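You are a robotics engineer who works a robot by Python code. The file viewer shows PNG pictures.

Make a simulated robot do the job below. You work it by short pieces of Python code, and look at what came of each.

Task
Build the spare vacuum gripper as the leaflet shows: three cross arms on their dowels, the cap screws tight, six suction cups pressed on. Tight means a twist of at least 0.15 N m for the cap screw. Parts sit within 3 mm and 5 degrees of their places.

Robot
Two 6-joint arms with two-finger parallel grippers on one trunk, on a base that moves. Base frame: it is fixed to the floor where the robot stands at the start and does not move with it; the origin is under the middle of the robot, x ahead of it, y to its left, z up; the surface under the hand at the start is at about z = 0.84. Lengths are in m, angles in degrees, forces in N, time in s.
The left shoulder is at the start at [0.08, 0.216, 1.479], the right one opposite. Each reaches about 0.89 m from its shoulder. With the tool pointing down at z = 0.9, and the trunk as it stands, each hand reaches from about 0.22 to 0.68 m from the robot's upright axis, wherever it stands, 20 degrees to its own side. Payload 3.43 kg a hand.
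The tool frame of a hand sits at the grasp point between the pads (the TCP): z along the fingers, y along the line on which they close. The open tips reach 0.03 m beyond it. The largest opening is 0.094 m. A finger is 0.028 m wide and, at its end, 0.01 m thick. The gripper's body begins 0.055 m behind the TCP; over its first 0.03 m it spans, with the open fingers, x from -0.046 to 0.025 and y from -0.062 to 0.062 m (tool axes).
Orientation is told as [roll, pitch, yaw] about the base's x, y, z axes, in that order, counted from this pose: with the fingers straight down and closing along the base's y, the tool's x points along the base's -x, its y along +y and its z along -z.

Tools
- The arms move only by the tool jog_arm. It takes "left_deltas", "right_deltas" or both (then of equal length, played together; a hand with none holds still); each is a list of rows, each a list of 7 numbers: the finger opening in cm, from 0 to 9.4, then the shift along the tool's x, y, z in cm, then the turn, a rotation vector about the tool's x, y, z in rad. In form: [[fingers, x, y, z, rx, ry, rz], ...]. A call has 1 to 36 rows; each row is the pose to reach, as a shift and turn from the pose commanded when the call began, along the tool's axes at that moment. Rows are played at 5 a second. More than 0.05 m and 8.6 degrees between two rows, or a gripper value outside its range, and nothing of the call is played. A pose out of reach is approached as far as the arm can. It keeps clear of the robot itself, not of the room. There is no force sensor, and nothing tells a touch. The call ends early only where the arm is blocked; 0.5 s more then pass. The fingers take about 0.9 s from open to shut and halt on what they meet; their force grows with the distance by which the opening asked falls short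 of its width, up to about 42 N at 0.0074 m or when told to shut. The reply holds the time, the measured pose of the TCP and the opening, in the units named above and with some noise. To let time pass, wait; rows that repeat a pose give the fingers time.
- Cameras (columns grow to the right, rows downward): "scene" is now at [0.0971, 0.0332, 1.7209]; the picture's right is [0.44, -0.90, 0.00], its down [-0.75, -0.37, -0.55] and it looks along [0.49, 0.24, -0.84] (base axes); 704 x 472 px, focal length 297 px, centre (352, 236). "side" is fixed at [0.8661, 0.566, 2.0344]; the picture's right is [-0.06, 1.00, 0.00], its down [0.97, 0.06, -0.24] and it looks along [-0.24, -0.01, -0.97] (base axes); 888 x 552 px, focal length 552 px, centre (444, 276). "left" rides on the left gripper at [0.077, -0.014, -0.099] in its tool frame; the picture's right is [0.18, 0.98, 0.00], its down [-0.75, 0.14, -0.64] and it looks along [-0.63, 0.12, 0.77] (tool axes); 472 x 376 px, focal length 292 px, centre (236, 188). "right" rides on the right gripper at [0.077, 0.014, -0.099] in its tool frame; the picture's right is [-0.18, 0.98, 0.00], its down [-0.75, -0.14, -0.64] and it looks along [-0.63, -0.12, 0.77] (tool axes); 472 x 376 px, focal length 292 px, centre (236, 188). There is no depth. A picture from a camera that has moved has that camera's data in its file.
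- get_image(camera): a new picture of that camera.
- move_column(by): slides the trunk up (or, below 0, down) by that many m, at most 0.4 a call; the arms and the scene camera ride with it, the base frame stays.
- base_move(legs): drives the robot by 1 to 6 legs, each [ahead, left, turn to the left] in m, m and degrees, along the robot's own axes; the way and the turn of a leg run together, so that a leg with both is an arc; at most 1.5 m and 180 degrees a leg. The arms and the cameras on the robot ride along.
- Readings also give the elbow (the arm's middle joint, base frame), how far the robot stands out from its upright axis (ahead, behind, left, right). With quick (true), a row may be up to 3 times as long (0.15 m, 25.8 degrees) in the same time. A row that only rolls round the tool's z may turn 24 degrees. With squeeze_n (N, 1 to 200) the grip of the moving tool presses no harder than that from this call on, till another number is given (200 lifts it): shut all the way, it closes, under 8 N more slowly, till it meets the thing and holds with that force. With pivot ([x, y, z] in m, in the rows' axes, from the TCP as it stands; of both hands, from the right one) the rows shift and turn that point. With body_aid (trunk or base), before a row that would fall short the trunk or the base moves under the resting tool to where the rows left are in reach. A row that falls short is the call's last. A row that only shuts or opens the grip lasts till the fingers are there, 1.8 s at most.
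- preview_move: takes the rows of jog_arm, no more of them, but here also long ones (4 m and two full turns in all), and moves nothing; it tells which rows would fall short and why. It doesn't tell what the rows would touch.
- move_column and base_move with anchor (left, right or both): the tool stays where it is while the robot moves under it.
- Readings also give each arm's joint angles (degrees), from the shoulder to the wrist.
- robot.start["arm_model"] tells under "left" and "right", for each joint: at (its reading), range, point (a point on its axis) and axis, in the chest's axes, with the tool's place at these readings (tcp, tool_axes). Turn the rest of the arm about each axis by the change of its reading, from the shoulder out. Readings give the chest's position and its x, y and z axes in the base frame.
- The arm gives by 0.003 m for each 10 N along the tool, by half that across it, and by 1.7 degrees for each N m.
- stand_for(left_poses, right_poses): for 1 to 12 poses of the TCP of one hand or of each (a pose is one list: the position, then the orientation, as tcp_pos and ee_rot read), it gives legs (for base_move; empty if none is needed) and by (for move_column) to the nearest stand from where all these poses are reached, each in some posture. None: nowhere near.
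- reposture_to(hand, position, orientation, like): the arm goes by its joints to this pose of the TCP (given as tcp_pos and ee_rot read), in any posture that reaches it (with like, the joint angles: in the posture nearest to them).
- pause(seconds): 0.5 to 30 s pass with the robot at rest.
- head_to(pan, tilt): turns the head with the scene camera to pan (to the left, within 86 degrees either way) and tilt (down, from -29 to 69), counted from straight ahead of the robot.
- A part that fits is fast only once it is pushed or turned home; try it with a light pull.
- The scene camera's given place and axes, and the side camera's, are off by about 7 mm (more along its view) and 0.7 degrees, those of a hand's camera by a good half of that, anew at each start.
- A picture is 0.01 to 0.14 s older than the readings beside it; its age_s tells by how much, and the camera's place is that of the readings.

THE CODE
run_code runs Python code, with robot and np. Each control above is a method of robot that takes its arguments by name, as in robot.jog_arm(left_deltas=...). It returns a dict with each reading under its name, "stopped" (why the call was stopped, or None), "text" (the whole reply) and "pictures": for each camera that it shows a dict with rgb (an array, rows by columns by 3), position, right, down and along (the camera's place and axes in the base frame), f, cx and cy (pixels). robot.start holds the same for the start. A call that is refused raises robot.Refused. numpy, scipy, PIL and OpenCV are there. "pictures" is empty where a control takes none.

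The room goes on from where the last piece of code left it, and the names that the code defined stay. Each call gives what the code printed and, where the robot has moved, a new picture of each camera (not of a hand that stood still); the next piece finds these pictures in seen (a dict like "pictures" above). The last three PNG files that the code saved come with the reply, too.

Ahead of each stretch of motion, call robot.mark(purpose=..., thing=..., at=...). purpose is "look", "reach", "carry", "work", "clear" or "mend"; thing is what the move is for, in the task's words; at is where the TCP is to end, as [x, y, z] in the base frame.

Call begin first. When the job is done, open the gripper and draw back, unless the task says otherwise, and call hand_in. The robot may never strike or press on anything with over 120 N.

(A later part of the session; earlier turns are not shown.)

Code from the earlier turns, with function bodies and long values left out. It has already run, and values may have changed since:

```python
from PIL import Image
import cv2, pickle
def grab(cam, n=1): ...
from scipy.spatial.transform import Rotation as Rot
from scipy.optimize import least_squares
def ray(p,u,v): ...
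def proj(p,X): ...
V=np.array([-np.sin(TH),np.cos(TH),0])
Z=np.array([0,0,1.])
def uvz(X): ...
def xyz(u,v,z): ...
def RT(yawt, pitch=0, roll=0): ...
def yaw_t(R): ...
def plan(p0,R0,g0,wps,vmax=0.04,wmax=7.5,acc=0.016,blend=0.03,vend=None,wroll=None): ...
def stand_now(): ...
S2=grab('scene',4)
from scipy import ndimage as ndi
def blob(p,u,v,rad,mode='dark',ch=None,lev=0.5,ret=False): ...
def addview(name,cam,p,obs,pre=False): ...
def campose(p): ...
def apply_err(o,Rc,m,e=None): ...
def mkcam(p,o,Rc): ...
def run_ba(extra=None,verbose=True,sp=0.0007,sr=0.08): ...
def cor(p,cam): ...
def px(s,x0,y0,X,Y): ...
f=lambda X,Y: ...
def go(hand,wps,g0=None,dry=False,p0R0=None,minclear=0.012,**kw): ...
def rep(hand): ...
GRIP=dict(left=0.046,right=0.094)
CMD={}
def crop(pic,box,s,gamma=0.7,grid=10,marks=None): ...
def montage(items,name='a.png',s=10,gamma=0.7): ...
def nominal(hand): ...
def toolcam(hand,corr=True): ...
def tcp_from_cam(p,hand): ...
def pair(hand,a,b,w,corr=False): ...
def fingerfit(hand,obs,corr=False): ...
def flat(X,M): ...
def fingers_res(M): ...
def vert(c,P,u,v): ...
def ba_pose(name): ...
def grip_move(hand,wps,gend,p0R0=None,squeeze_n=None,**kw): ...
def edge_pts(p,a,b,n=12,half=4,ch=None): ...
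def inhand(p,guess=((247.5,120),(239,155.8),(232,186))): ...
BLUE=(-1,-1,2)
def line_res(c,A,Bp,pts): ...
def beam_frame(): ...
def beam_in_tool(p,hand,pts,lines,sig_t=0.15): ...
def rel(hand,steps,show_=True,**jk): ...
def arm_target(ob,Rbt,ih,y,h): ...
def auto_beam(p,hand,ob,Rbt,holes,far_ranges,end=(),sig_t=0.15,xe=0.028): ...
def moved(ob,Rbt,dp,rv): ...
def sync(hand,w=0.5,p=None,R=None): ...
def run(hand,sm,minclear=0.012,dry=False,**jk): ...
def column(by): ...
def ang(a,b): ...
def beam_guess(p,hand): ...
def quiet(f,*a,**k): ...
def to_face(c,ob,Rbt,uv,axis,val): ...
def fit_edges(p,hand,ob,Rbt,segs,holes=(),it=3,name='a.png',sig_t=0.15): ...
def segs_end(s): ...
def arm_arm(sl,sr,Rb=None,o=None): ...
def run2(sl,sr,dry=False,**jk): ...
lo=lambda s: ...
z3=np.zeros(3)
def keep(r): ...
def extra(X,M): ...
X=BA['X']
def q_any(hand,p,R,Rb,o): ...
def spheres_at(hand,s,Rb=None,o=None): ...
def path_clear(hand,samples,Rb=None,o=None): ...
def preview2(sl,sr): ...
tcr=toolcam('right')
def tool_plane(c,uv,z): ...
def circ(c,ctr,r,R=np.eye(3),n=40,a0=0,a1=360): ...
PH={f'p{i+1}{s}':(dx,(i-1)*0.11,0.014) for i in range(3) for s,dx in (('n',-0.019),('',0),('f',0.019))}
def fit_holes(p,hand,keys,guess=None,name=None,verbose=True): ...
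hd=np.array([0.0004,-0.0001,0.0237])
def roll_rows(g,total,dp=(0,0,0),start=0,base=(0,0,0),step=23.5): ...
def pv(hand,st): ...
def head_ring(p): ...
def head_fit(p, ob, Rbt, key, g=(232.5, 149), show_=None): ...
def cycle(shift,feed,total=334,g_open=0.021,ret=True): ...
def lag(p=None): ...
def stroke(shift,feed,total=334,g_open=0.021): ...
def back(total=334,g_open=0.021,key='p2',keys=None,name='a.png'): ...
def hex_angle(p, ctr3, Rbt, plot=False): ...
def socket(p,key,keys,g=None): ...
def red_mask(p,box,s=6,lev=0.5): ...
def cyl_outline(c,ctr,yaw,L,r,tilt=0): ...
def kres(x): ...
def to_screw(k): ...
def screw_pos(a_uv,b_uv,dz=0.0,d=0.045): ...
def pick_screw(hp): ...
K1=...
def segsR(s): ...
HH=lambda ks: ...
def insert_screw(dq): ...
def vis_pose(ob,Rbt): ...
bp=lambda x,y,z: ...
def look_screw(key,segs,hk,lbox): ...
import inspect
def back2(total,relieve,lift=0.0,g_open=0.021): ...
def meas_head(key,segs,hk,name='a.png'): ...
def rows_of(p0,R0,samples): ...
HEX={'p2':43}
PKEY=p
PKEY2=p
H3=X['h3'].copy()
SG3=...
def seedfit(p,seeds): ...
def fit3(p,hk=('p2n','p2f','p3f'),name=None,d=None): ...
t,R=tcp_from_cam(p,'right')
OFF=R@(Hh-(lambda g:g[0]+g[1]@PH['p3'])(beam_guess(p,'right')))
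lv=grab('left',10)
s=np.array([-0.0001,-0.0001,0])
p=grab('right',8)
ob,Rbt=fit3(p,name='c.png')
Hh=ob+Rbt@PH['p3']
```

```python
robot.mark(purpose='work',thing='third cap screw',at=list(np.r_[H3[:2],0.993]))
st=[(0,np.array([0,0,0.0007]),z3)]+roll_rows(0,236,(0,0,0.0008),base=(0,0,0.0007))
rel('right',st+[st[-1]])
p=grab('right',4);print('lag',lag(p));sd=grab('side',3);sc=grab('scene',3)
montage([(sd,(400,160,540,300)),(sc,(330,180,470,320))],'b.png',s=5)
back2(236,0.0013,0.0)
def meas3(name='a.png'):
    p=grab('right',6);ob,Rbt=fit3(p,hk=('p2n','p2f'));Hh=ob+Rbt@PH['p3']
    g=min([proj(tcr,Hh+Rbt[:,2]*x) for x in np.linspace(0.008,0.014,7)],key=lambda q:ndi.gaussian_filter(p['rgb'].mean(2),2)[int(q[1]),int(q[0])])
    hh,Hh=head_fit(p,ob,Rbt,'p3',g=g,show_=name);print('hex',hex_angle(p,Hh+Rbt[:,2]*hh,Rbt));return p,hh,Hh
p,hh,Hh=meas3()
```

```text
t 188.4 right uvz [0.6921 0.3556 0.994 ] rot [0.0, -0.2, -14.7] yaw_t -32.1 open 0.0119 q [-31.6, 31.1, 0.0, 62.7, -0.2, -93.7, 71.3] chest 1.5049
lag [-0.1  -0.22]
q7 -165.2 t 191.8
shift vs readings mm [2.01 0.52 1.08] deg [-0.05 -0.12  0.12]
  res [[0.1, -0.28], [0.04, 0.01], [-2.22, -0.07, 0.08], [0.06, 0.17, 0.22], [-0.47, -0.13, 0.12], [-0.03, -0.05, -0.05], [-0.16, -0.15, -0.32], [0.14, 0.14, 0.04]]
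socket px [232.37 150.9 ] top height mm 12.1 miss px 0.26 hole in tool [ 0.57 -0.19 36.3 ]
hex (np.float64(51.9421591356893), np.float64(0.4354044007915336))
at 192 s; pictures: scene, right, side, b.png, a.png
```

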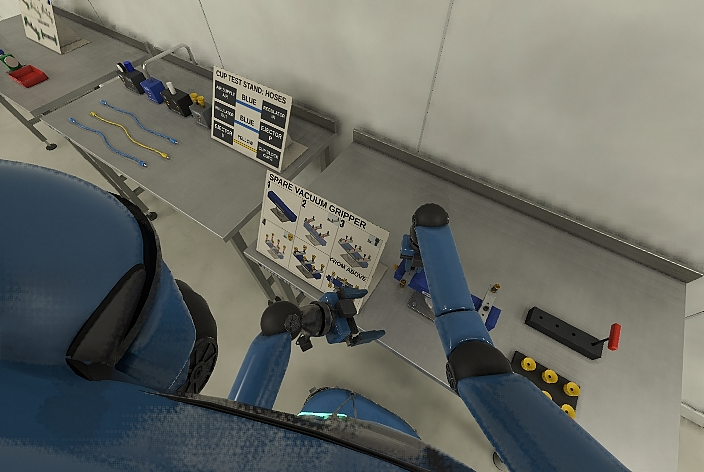

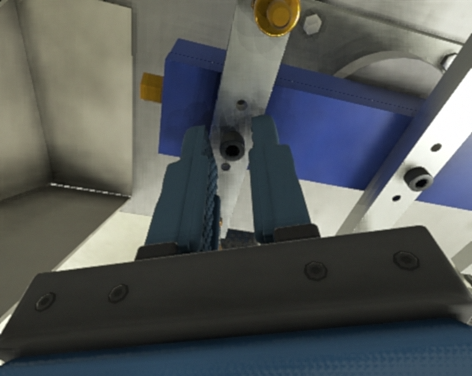

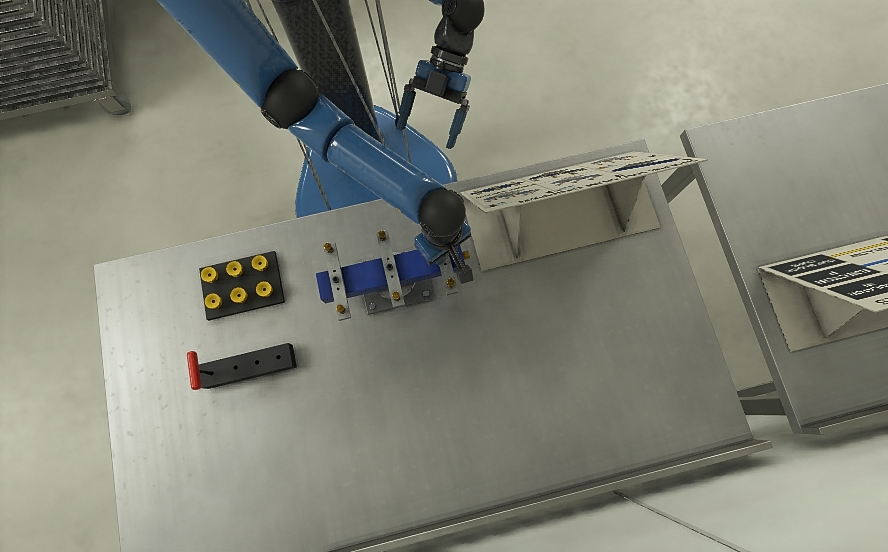

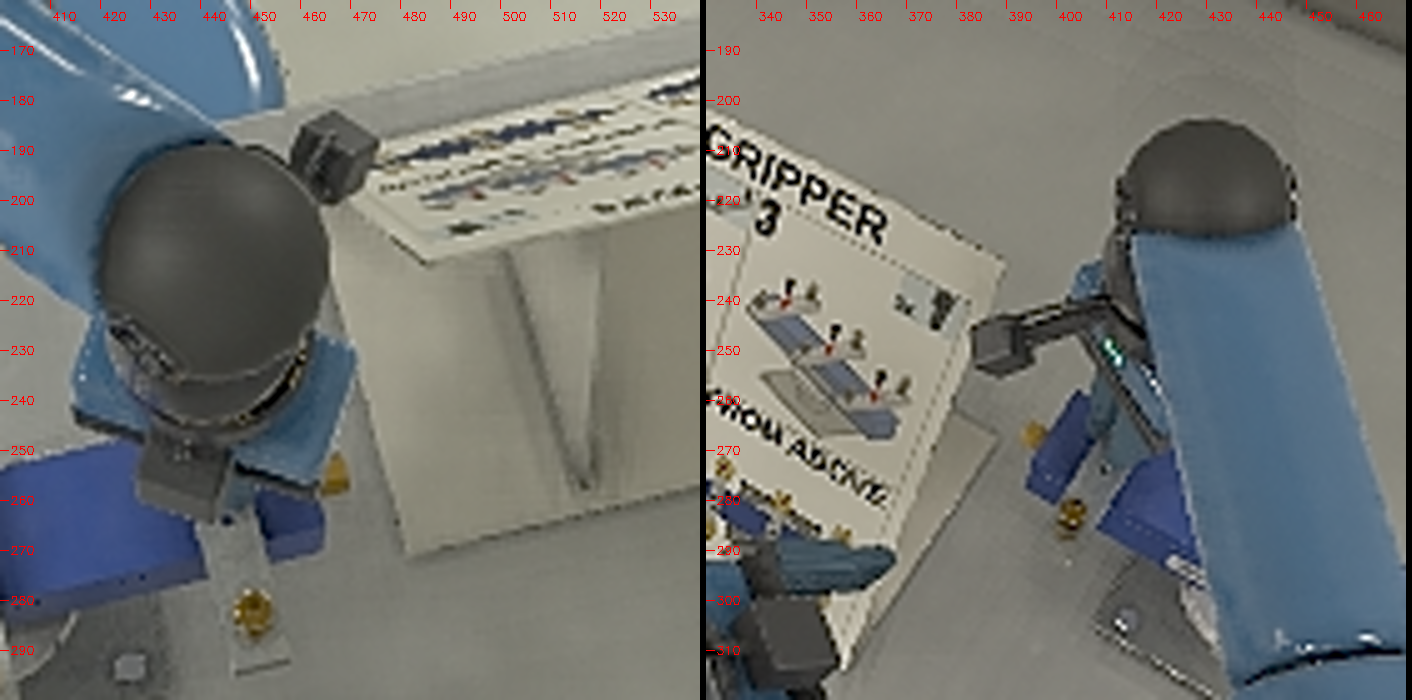

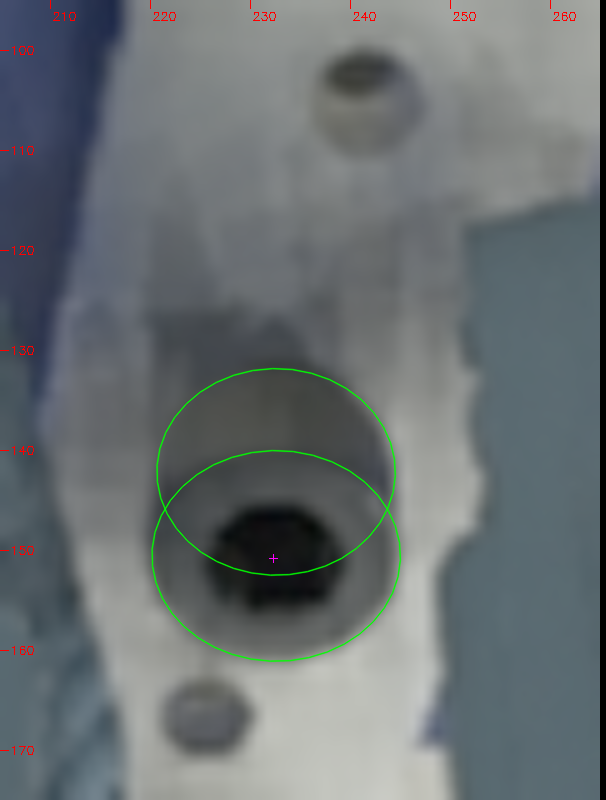

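```python
st=cycle([0.0003,0,0.0002],0.00082,236);rel('right',st,show_=False)
st=cycle([0,0,0],0.00082,236);rel('right',st+[st[-1]])
p,hh,Hh=meas3()
```

```text
t 204.0 right uvz [0.6952 0.355  0.9927] rot [-0.1, 0.1, -138.7] yaw_t -156.1 open 0.0211 q [-31.4, 31.1, 0.0, 62.6, 0.1, -93.6, -165.1] chest 1.5065
shift vs readings mm [ 2.15 -0.21  1.12] deg [-0.05 -0.11  0.06]
  res [[0.07, -0.27], [0.04, -0.02], [-2.37, -0.09, 0.05], [0.21, 0.14, 0.12], [-0.65, -0.12, 0.33], [-0.01, -0.02, -0.07], [-0.17, -0.13, -0.29], [0.23, 0.15, -0.09]]
socket px [232.   151.34] top height mm 10.7 miss px 0.10 hole in tool [ 0.08 -0.53 35.27]
hex (np.float64(7.14663710832069), np.float64(0.627885887964812))
at 204 s; pictures: scene, side, a.png
```

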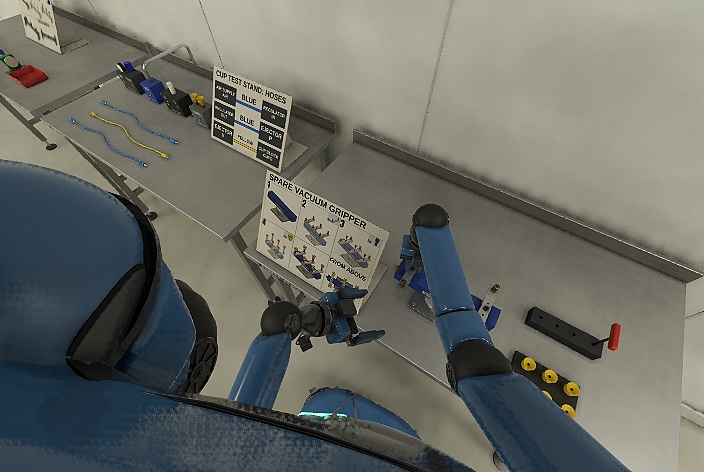

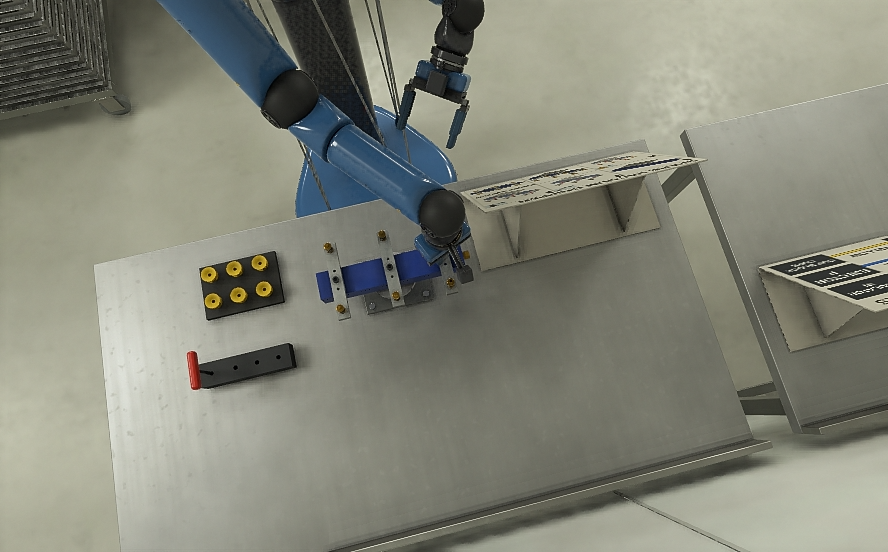

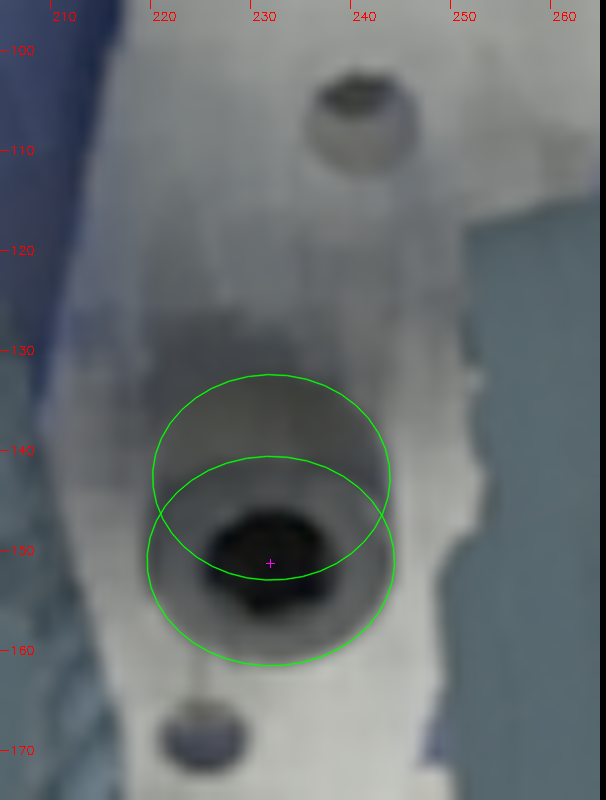

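```python
st=cycle([0,-0.0002,0.0004],0.00082,236);rel('right',st,show_=False)
st=cycle([0,0,0],0.00082,236);rel('right',st+[st[-1]])
p,hh,Hh=meas3()
```

```text
t 216.5 right uvz [0.6953 0.3565 0.9923] rot [0.1, 0.3, -138.6] yaw_t -156.0 open 0.0209 q [-31.6, 31.4, 0.0, 61.8, -0.1, -93.0, -165.0] chest 1.5065
shift vs readings mm [ 1.91 -0.7   0.28] deg [-0.13 -0.07  0.06]
  res [[-0.0, -0.19], [0.04, -0.02], [-2.12, -0.02, 0.06], [0.02, 0.16, 0.26], [-0.58, -0.15, 0.3], [0.12, 0.09, 0.07], [-0.08, -0.14, -0.24], [0.58, -0.02, -1.47]]
socket px [233.64 153.23] top height mm 9.2 miss px 0.40 hole in tool [-1.21  0.21 33.74]
hex (np.float64(14.874830968761339), np.float64(1.6350024930394722))
at 216 s; pictures: scene, side, a.png
```

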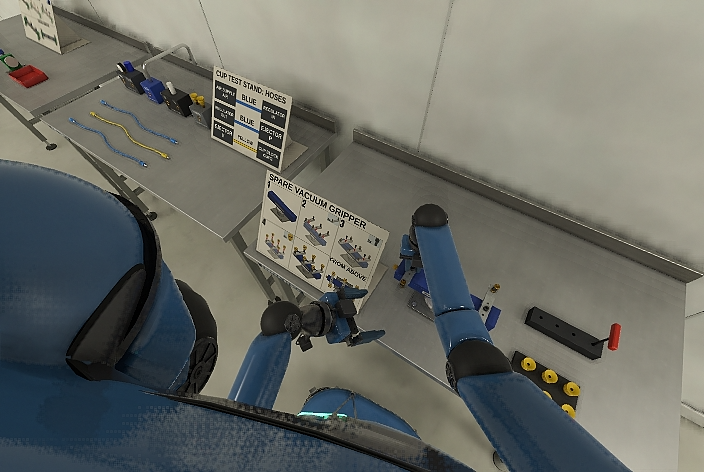

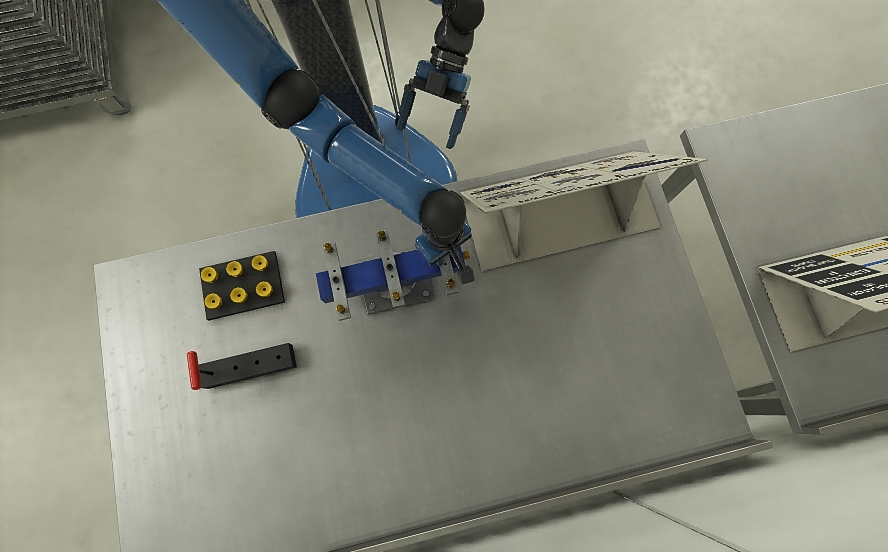

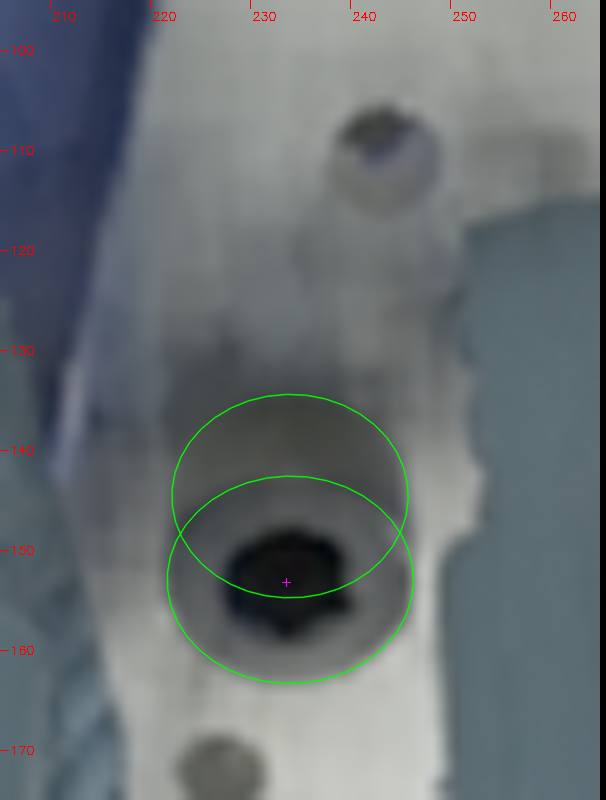

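```python
st=cycle([-0.0005,0,0.0003],0.00082,236,ret=False);st+=[st[-1],(0.024,st[-1][1],st[-1][2])]
rel('right',st)
p=grab('right',12);print('lag',lag(p))
ob,Rbt=beam_guess(p,'right')
b=blob(p,232.5,150,6.0);b=blob(p,*b,6.0);c3=tool_plane(tcr,b,0.0245);print(b,c3,hex_angle(p,c3,Rbt));PHEX3=(p,c3,Rbt)
Image.fromarray(crop(p,(0,0,472,280),3,0.8,20,[b])).save('a.png')
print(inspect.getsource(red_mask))
def sil(p):
    m=red_mask(p).astype(np.uint8);cs,_=cv2.findContours(m,cv2.RETR_EXTERNAL,cv2.CHAIN_APPROX_NONE);c=max(cs,key=len)[:,0].astype(float)+0.5
    return c[(c[:,0]>3)&(c[:,0]<469)][::3]
def cyl_tool(ctr,d,L,r):
    d=d/np.linalg.norm(d);e=np.cross([0,0,1],d);e/=np.linalg.norm(e);f=np.cross(d,e)
    a=np.linspace(0,2*np.pi,48,endpoint=False);ring=np.cos(a)[:,None]*e+np.sin(a)[:,None]*f
    Pn=np.concatenate([ctr+d*s*(L/2-k)+ring*(r-j) for s in (-1,1) for k,j in ((0,0.003),(0.001,0.001),(0.003,0))])
    return cv2.convexHull(proj(tcr,Pn).astype(np.float32))
S1,S2=sil(PKEY),sil(PKEY2)
K1=tool_plane(tcr,(216.6,37.0),0.0542);K2_=tool_plane(tcr,(206.6,43.2),0.0306)
def resk(x):
    out=[]
    for S,K in ((S1,K1),(S2,K2_)):
        h=cyl_tool(K+x[:3],np.array([x[3],1,x[6]]),x[4],x[5])
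        out+=[cv2.pointPolygonTest(h,(float(a),float(b)),True)-0.5 for a,b in S]
    return np.array(out)
s=least_squares(resk,[0,0,-0.084,0,0.072,0.0086,0],diff_step=None,x_scale=[1e-3]*3+[0.01,1e-3,1e-3,0.01],jac=lambda x:np.array([(resk(x+d)-resk(x-d))/(2*np.abs(d).sum()) for d in np.eye(7)*np.array([1e-4]*3+[1e-3,1e-4,1e-4,1e-3])]).T,loss='soft_l1')
print(s.x*1e3,np.std(s.fun));KF=s.x
im=[crop(P,(0,20,472,260),2,0.8,20,[q for q in cyl_tool(K+s.x[:3],np.array([s.x[3],1,s.x[6]]),s.x[4],s.x[5])[:,0]]) for P,K in ((PKEY,K1),(PKEY2,K2_))]
Image.fromarray(np.concatenate(im,0)).save('b.png')
```

```text
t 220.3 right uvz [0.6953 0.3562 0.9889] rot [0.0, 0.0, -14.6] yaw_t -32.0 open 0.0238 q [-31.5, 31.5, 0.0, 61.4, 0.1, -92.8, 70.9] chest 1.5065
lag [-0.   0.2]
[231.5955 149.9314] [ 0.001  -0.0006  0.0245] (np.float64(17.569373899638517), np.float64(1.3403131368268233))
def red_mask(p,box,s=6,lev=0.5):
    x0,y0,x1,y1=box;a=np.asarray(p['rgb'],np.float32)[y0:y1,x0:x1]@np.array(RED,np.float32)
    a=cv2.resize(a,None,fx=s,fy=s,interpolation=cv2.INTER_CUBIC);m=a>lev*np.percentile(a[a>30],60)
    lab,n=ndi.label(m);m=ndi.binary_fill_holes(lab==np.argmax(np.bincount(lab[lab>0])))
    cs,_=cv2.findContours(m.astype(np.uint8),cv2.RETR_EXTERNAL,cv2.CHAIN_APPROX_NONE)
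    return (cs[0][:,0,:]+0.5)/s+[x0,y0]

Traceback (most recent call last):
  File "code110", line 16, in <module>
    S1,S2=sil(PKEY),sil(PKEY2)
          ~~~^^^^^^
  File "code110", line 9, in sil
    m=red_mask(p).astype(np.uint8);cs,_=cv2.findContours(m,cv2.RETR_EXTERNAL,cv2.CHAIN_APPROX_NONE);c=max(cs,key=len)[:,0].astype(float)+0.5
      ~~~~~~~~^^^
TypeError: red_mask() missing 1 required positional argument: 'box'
at 220 s; pictures: scene, right, side, a.png
```

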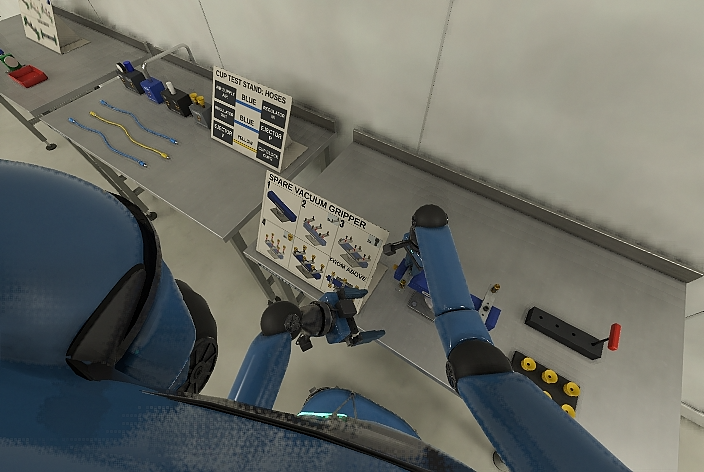

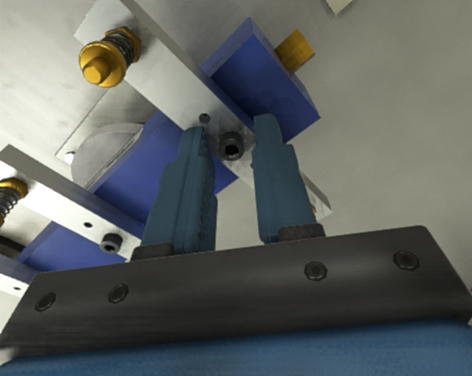

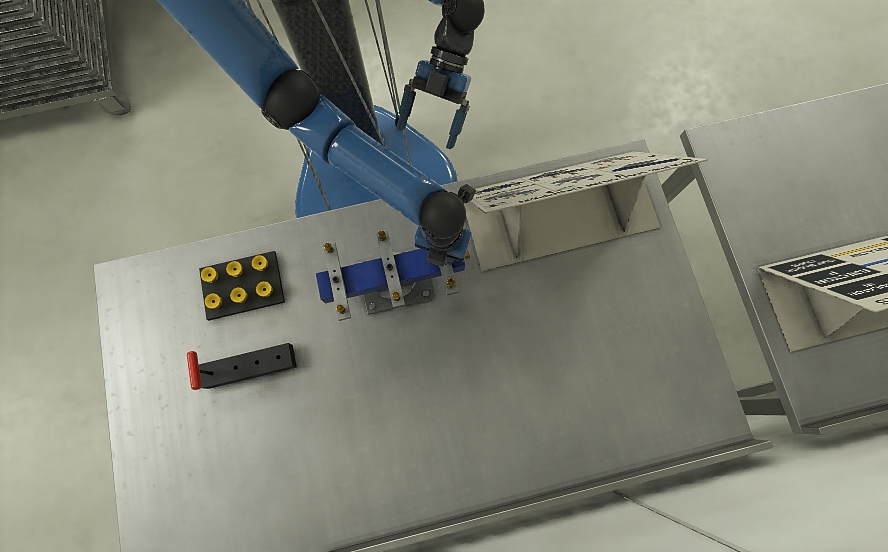

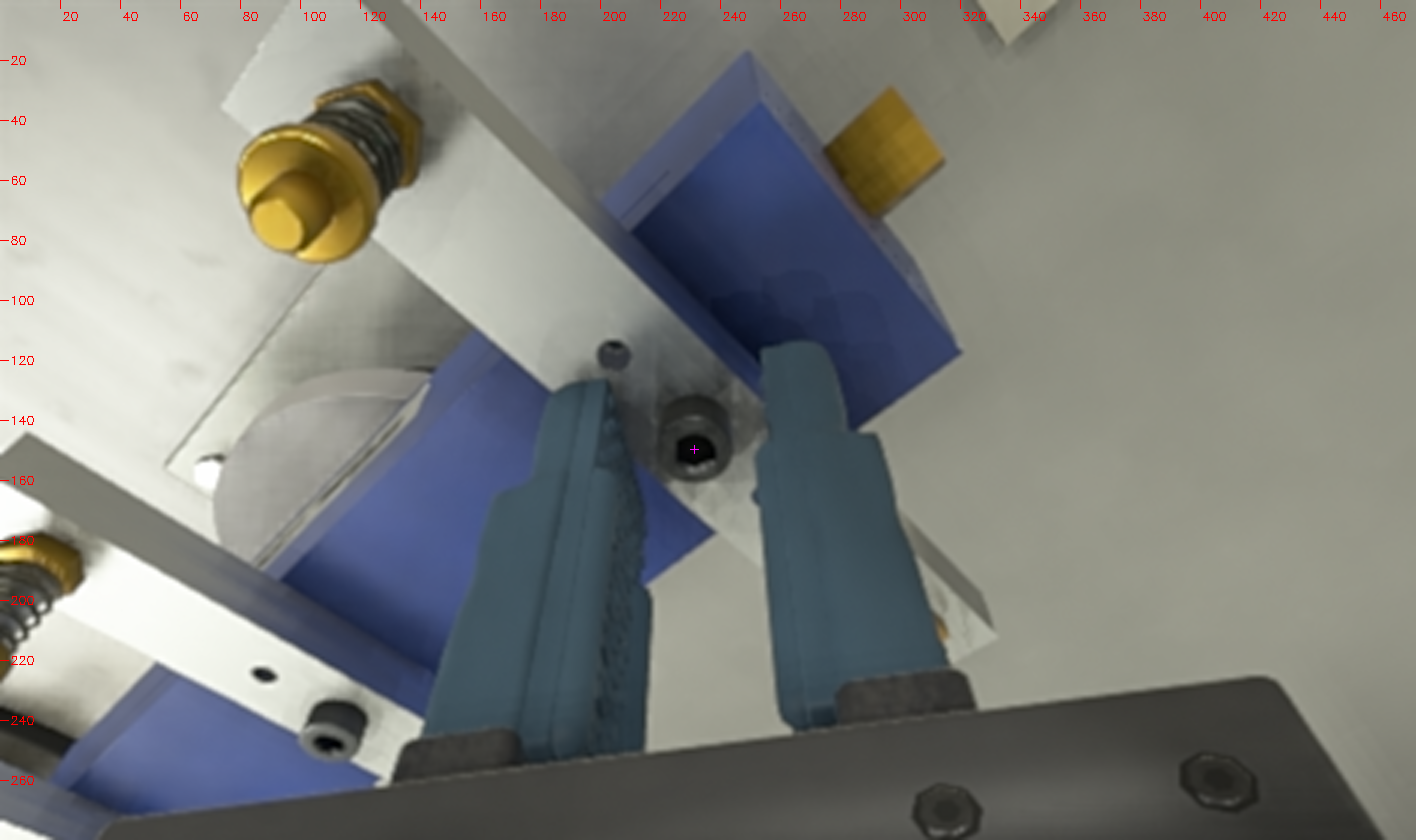

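```python
HEX['p3']=18
def sil(p):
    c=red_mask(p,(0,0,472,280),s=3);return c[(c[:,0]>3)&(c[:,0]<469)][::10]
def cyl_tool(ctr,d,L,r):
    d=d/np.linalg.norm(d);e=np.cross([0,0,1],d);e/=np.linalg.norm(e);f=np.cross(d,e)
    a=np.linspace(0,2*np.pi,48,endpoint=False);ring=np.cos(a)[:,None]*e+np.sin(a)[:,None]*f
    Pn=np.concatenate([ctr+d*s*(L/2-k)+ring*(r-j) for s in (-1,1) for k,j in ((0,0.003),(0.001,0.001),(0.003,0))])
    return cv2.convexHull(proj(tcr,Pn).astype(np.float32))
S1,S2=sil(PKEY),sil(PKEY2)
K1=tool_plane(tcr,(216.6,37.0),0.0542);K2_=tool_plane(tcr,(206.6,43.2),0.0306)
def resk(x):
    out=[]
    for S,K in ((S1,K1),(S2,K2_)):
        h=cyl_tool(K+x[:3],np.array([x[3],1,x[6]]),x[4],x[5])
        out+=[cv2.pointPolygonTest(h,(float(a),float(b)),True) for a,b in S]
    return np.array(out)
s=least_squares(resk,[0,0,-0.084,0,0.072,0.0086,0],x_scale=[1e-3]*3+[0.01,1e-3,1e-3,0.01],jac=lambda x:np.array([(resk(x+d)-resk(x-d))/(2*np.abs(d).sum()) for d in np.eye(7)*np.array([1e-4]*3+[1e-3,1e-4,1e-4,1e-3])]).T,loss='soft_l1')
print(s.x*1e3,np.std(s.fun));KF=s.x
im=[crop(P,(0,20,472,260),2,0.8,20,[q for q in cyl_tool(K+s.x[:3],np.array([s.x[3],1,s.x[6]]),s.x[4],s.x[5])[:,0]]) for P,K in ((PKEY,K1),(PKEY2,K2_))]
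Image.fromarray(np.concatenate(im,0)).save('b.png')
montage([(PKEY2,(170,25,230,110))],'a.png',s=12,gamma=0.5)
```

```text
[ -0.1125   0.4358 -83.2315   3.0334  72.4857   9.247    2.833 ] 1.648156381718021
at 220 s; pictures: b.png, a.png
```

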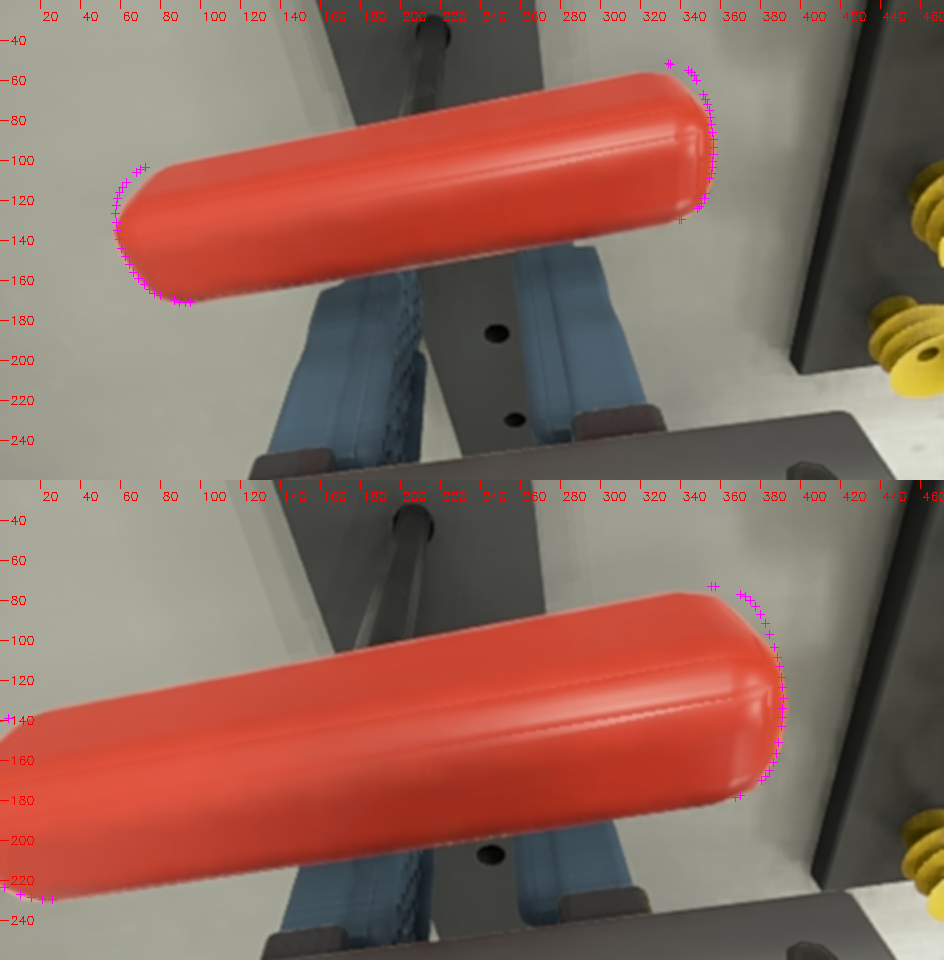

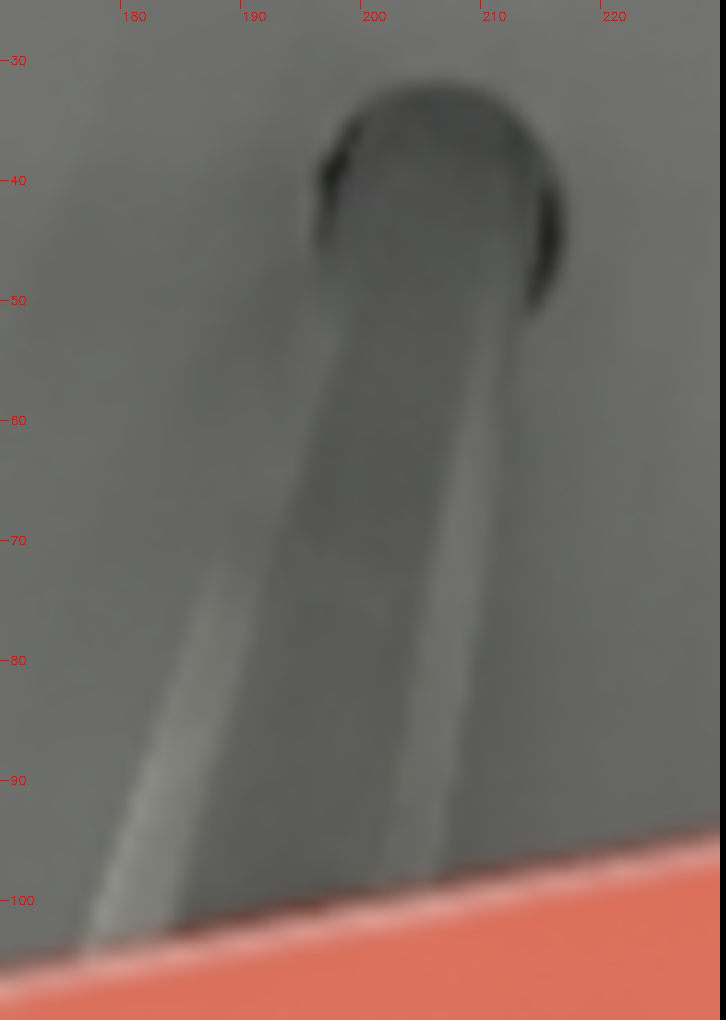

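```python
for k in ('h1','h2','h3'):
    print(k,[(z,path_clear('right',[(np.r_[X[k][:2],z],RT(30),0.017)])['q6min']) for z in (1.04,1.05,1.06,1.07,1.08,1.09)])
KH=xyz(0.8064,-0.164,0.876)
p0,Rr=CMD['right']
sm=plan(p0,Rr,GRIP['right'],[(np.r_[p0[:2],1.045],RT(-27),0.026),(xyz(0.72,0.20,1.05),RT(-15),0.034),(np.r_[KH[:2],1.04]+0.02*V,RT(0.2),0.036),(np.r_[KH[:2],1.004],RT(0.2),0.036)],blend=0.022,vmax=0.045,wmax=8,acc=0.014,vend=0.004)
sm+=[sm[-1]]
print([(np.round(uvz(a[0]),3).tolist(),round(yaw_t(a[1]))) for a in sm])
robot.mark(purpose='reach',thing='hex key',at=list(np.r_[KH[:2],0.9445]))
run('right',sm)
p=grab('right',8);PKEY3=p
Image.fromarray(crop(p,(100,0,372,240),4,0.7,20)).save('a.png')
```

```text
h1 [(1.04, -111.2), (1.05, -112.8), (1.06, -114.5), (1.07, -116.2), (1.08, -117.9), (1.09, -119.5)]
h2 [(1.04, -108.2), (1.05, -109.8), (1.06, -111.5), (1.07, -113.1), (1.08, -114.7), (1.09, -116.3)]
h3 [(1.04, -101.9), (1.05, -103.6), (1.06, -105.2), (1.07, -106.8), (1.08, -108.4), (1.09, -110.0)]
[([0.694, 0.356, 1.001], -31), ([0.694, 0.356, 1.023], -29), ([0.697, 0.341, 1.044], -26), ([0.704, 0.3, 1.047], -23), ([0.711, 0.258, 1.048], -19), ([0.718, 0.215, 1.049], -16), ([0.727, 0.174, 1.049], -14), ([0.737, 0.132, 1.048], -12), ([0.747, 0.091, 1.047], -10), ([0.758, 0.049, 1.046], -8), ([0.768, 0.008, 1.044], -7), ([0.779, -0.034, 1.043], -5), ([0.789, -0.075, 1.042], -3), ([0.799, -0.115, 1.041], -1), ([0.805, -0.142, 1.034], 0), ([0.806, -0.156, 1.019], 0), ([0.806, -0.162, 1.007], 0), ([0.806, -0.164, 1.004], 0), ([0.806, -0.164, 1.004], 0)]
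{'n': 19, 'clear': 0.029, 'row': 0, 'sph': 51, 'elbow': (57, 89), 'q6min': -109.6, 'q7': (-19, 70)}
t 224.2 right uvz [ 0.8071 -0.1655  1.0035] rot [0.1, -0.2, 17.5] yaw_t 0.1 open 0.0357 q [26.4, 36.0, 0.0, 56.1, 0.2, -91.9, -19.1] chest 1.5065
at 224 s; pictures: scene, right, side, a.png
```

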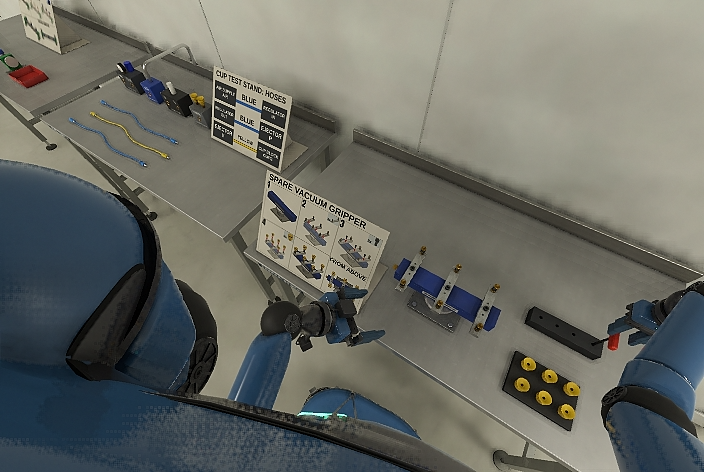

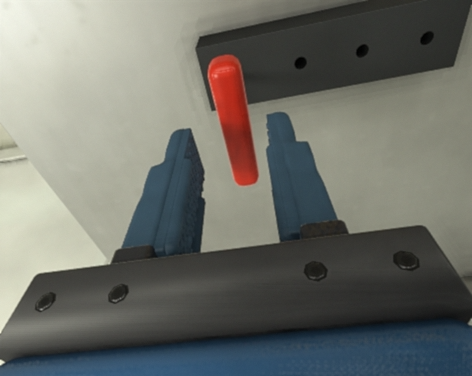

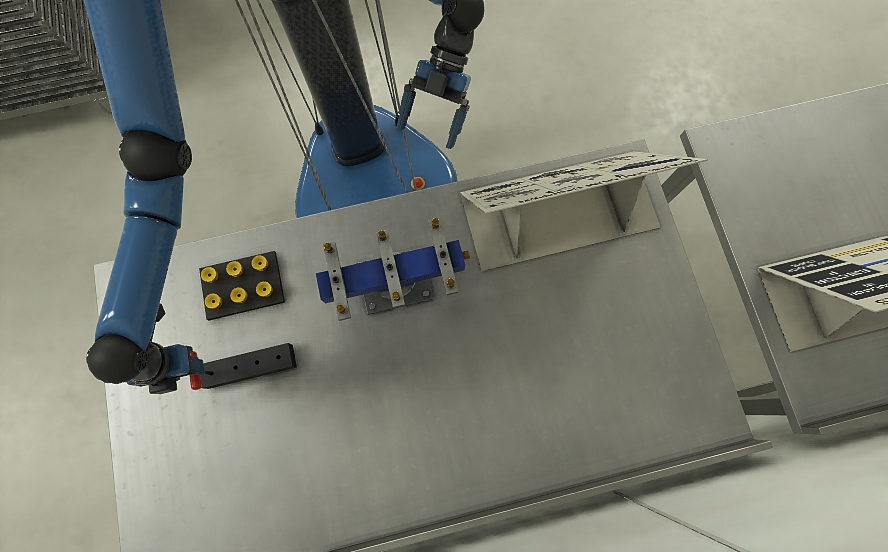

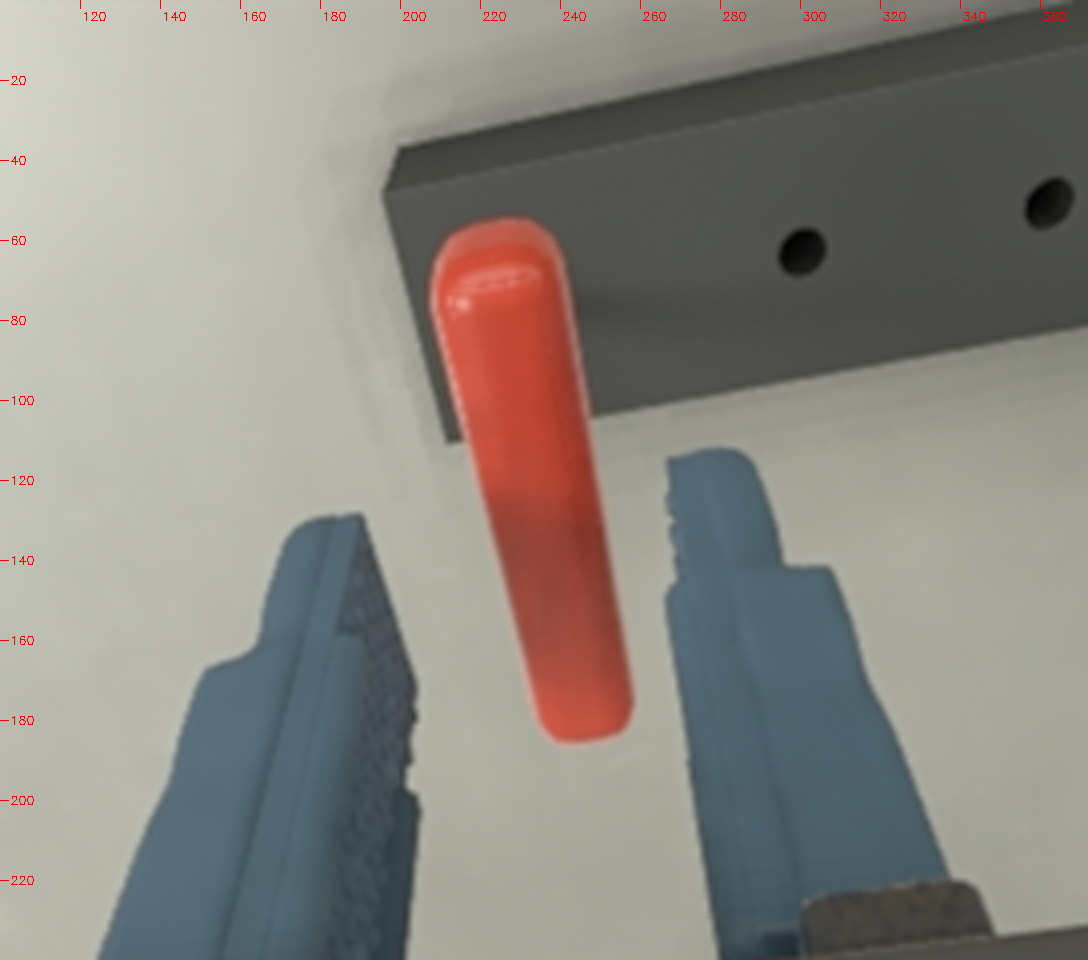

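```python
hs_=[blob(p,*blob(p,*q,7),7) for q in ((300.7,63),(362.5,51),(427.5,38))];print(hs_)
t,R=tcp_from_cam(p,'right');n3=R.T@Z;print(n3)
def plane_pts(uvs,z,n):
    out=[]
    for q in uvs:
        o,d=ray(tcr,*q);out.append(o+d*((np.array([0,0,z])-o)@n)/(d@n))
    return np.array(out)
for z in (0.125,0.127,0.129,0.131):
    Q=plane_pts(hs_,z,n3);print(z,np.round(np.linalg.norm(np.diff(Q,axis=0),axis=1)*1e3,2),np.round(Q*1e3,2).tolist())
print('by readings',R.T@(KH-t))
def rbox(ctr,Rk,a,b,c,rr):
    u=np.random.RandomState(0).normal(size=(600,3));u/=np.linalg.norm(u,axis=1)[:,None]
    Pn=ctr+(np.sign(u)*(np.array([a,b,c])-rr)+u*rr)@Rk.T
    return cv2.convexHull(proj(tcr,Pn).astype(np.float32))
S3=sil(PKEY3)
def resk(x):
    out=[]
    for S,ctr,Rk in ((S1,K1+x[:3],Rot.from_rotvec([0,0,np.pi/2+x[3]]).as_matrix()),(S2,K2_+x[:3],Rot.from_rotvec([0,0,np.pi/2+x[3]]).as_matrix()),(S3,x[8:11],Rot.from_rotvec([0,0,x[11]]).as_matrix())):
        h=rbox(ctr,Rk,*x[4:8]);out+=[cv2.pointPolygonTest(h,(float(a),float(b)),True) for a,b in S]
    return np.array(out)
def numjac(f,d): return lambda x:np.array([(f(x+e)-f(x-e))/(2*np.abs(e).sum()) for e in np.eye(len(d))*np.array(d)]).T
d_=[1e-4]*3+[1e-3]+[1e-4]*7+[1e-3]
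s=least_squares(resk,[0,0,-0.084,0,0.036,0.007,0.008,0.005,0,0,0.044,0],x_scale=np.array(d_)*10,jac=numjac(resk,d_),loss='soft_l1')
print(s.x*1e3,np.std(s.fun));KF=s.x
```

```text
[array([300.5554,  63.0194]), array([362.2253,  50.8887]), array([426.9632,  38.1047])]
[-0.0031  0.0027 -1.    ]
0.125 [44.3  44.39] [[2.52, 51.49, 125.13], [2.68, 95.79, 125.25], [2.88, 140.18, 125.37]]
0.127 [44.7  44.79] [[1.84, 51.82, 127.13], [2.0, 96.52, 127.26], [2.2, 141.3, 127.38]]
0.129 [45.09 45.18] [[1.16, 52.15, 129.14], [1.33, 97.24, 129.26], [1.53, 142.42, 129.38]]
0.131 [45.49 45.58] [[0.48, 52.47, 131.14], [0.65, 97.96, 131.26], [0.85, 143.54, 131.39]]
by readings [0.0015 0.0007 0.1281]
[ -0.4286   0.0855 -81.7911  -5.3776  37.5513   7.6034  10.09     5.5954   0.0488   1.7882  48.4668  -3.5762] 0.5784595638043227
at 224 s; pictures: none, as the robot has not moved
```

```python
dq=np.array([0.0011,0.0019,0.0463+0.017])
rel('right',[(0.036,dq*f,z3) for f in ([0.5,0.5,0.12],[1,1,0.38],[1,1,0.66])]+[(0.031,dq*[1,1,0.88],z3),(0.027,dq*[1,1,0.975],z3),(0.027,dq,z3),(0.027,dq,z3)])
p=grab('right',8);PKEY4=p
S4=sil(p)
def handle_fit(S,g,fixz=None,sc=37.0/37.55):
    def f(x):
        h=rbox(x[:3],Rot.from_rotvec([0,0,x[3]]).as_matrix(),*(KF[4:8]*sc));return np.array([cv2.pointPolygonTest(h,(float(a),float(b)),True) for a,b in S])
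    d=[1e-4]*3+[1e-3];s=least_squares(f,g,x_scale=np.array(d)*10,jac=numjac(f,d),loss='soft_l1');print('handle',s.x*1e3,np.std(s.fun));return s.x
hx=handle_fit(S4,[0,0,-0.017,0])
Image.fromarray(crop(p,(100,0,372,280),4,0.7,20,[q for q in rbox(hx[:3],Rot.from_rotvec([0,0,hx[3]]).as_matrix(),*(KF[4:8]*37/37.55))[:,0]])).save('a.png')
```

```text
t 225.8 right uvz [ 0.8044 -0.1622  0.9411] rot [0.1, 0.0, 17.6] yaw_t 0.2 open 0.0266 q [26.1, 38.8, 0.0, 39.3, 0.1, -78.2, -18.9] chest 1.5065
handle [ -2.2062  -3.4596 -15.0144  47.9749] 4.703922616125723
at 226 s; pictures: scene, right, side, a.png
```

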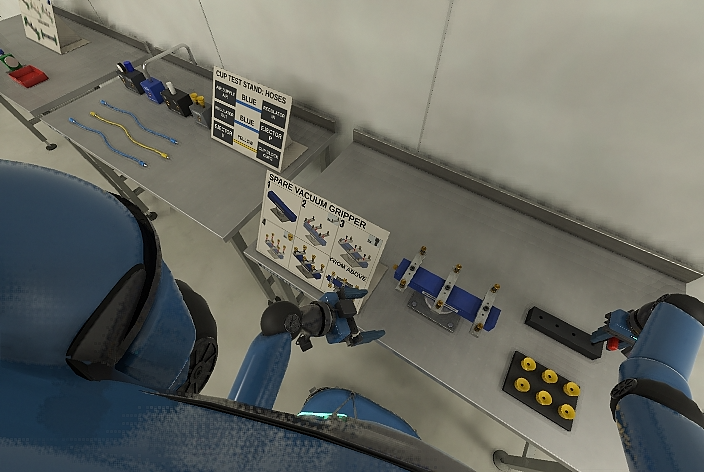

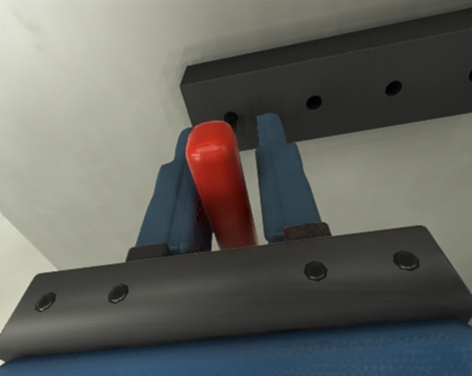

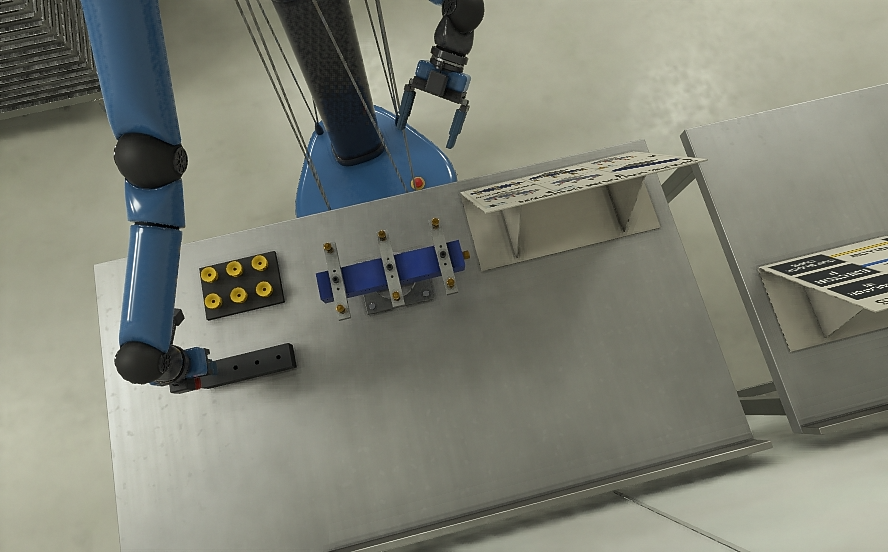

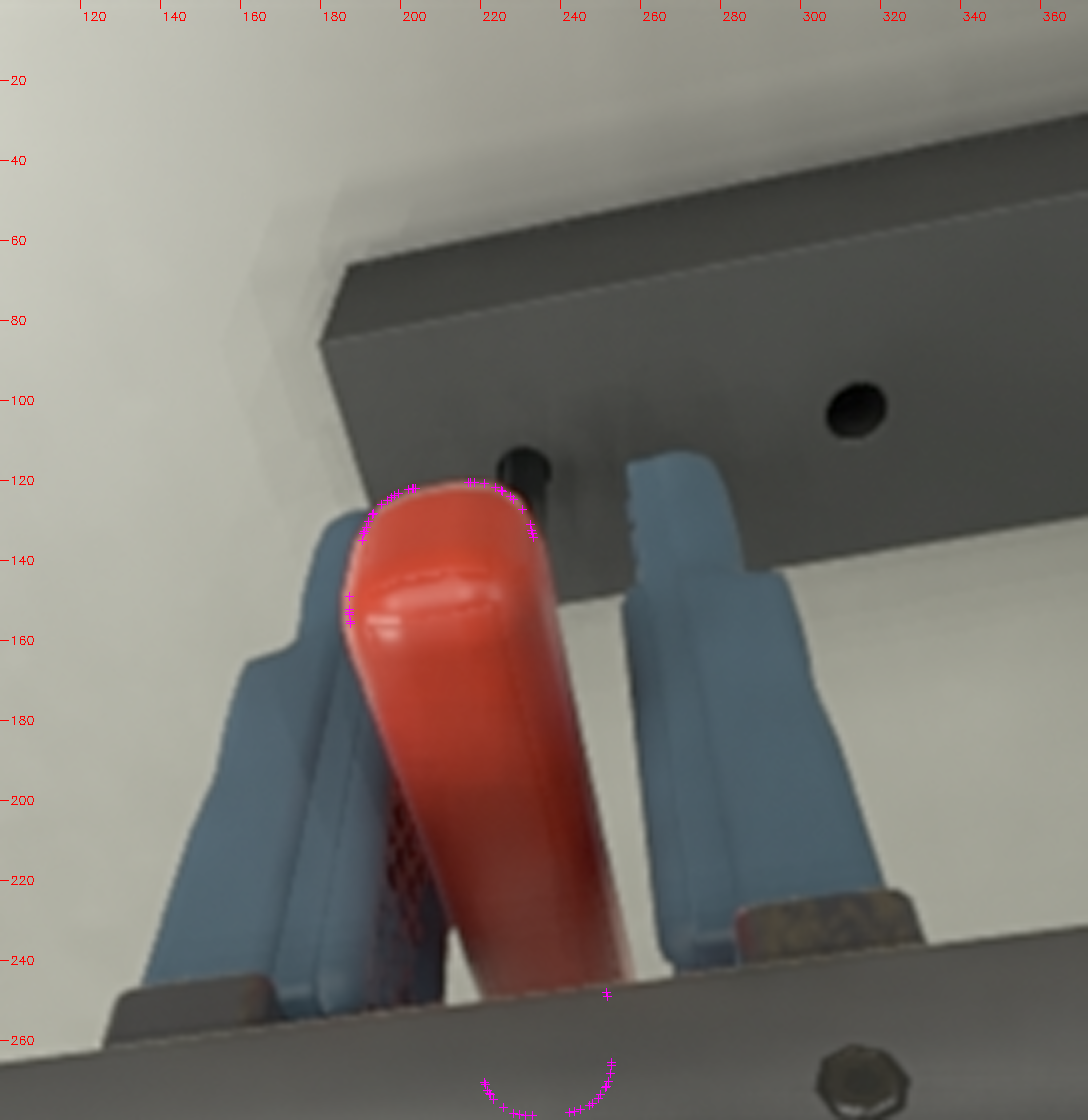

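```python
def handle_now(p,g=(0,0,-0.017,0)):
    S=sil(p);S=S[S[:,1]<238];return handle_fit(S,list(g))
hx=handle_now(p)
hs_=[blob(p,*blob(p,*q,9),9) for q in ((314,102.3),(393,88))];print(hs_)
t,R=tcp_from_cam(p,'right');n3=R.T@Z;print(n3)
kuv=(230.9,118.0)
for z in (0.063,0.064,0.065,0.066):
    Q=plane_pts([kuv]+hs_,z,n3);print(z,np.round(np.linalg.norm(np.diff(Q,axis=0),axis=1)*1e3,2),np.round(Q*1e3,2).tolist())
montage([(p,(215,100,250,135),[circ(tcr,plane_pts([kuv],0.065,n3)[0],0.0041)])],'a.png',s=20,gamma=0.45)
```

```text
handle [ -2.2062  -3.4596 -15.0144  47.9749] 4.703922616125723
[array([314.1133, 102.626 ]), array([393.5617,  88.3088])]
[-0.0007  0.0021 -1.    ]
0.063 [49.68 44.58] [[-0.78, -1.48, 63.0], [-0.37, 48.2, 63.1], [-0.23, 92.78, 63.2]]
0.064 [49.99 44.86] [[-1.26, -1.58, 64.0], [-0.86, 48.4, 64.1], [-0.72, 93.26, 64.2]]
0.065 [50.29 45.13] [[-1.75, -1.68, 65.0], [-1.35, 48.61, 65.1], [-1.2, 93.74, 65.2]]
0.066 [50.6  45.41] [[-2.24, -1.78, 66.0], [-1.83, 48.82, 66.1], [-1.69, 94.22, 66.2]]
at 226 s; pictures: a.png
```

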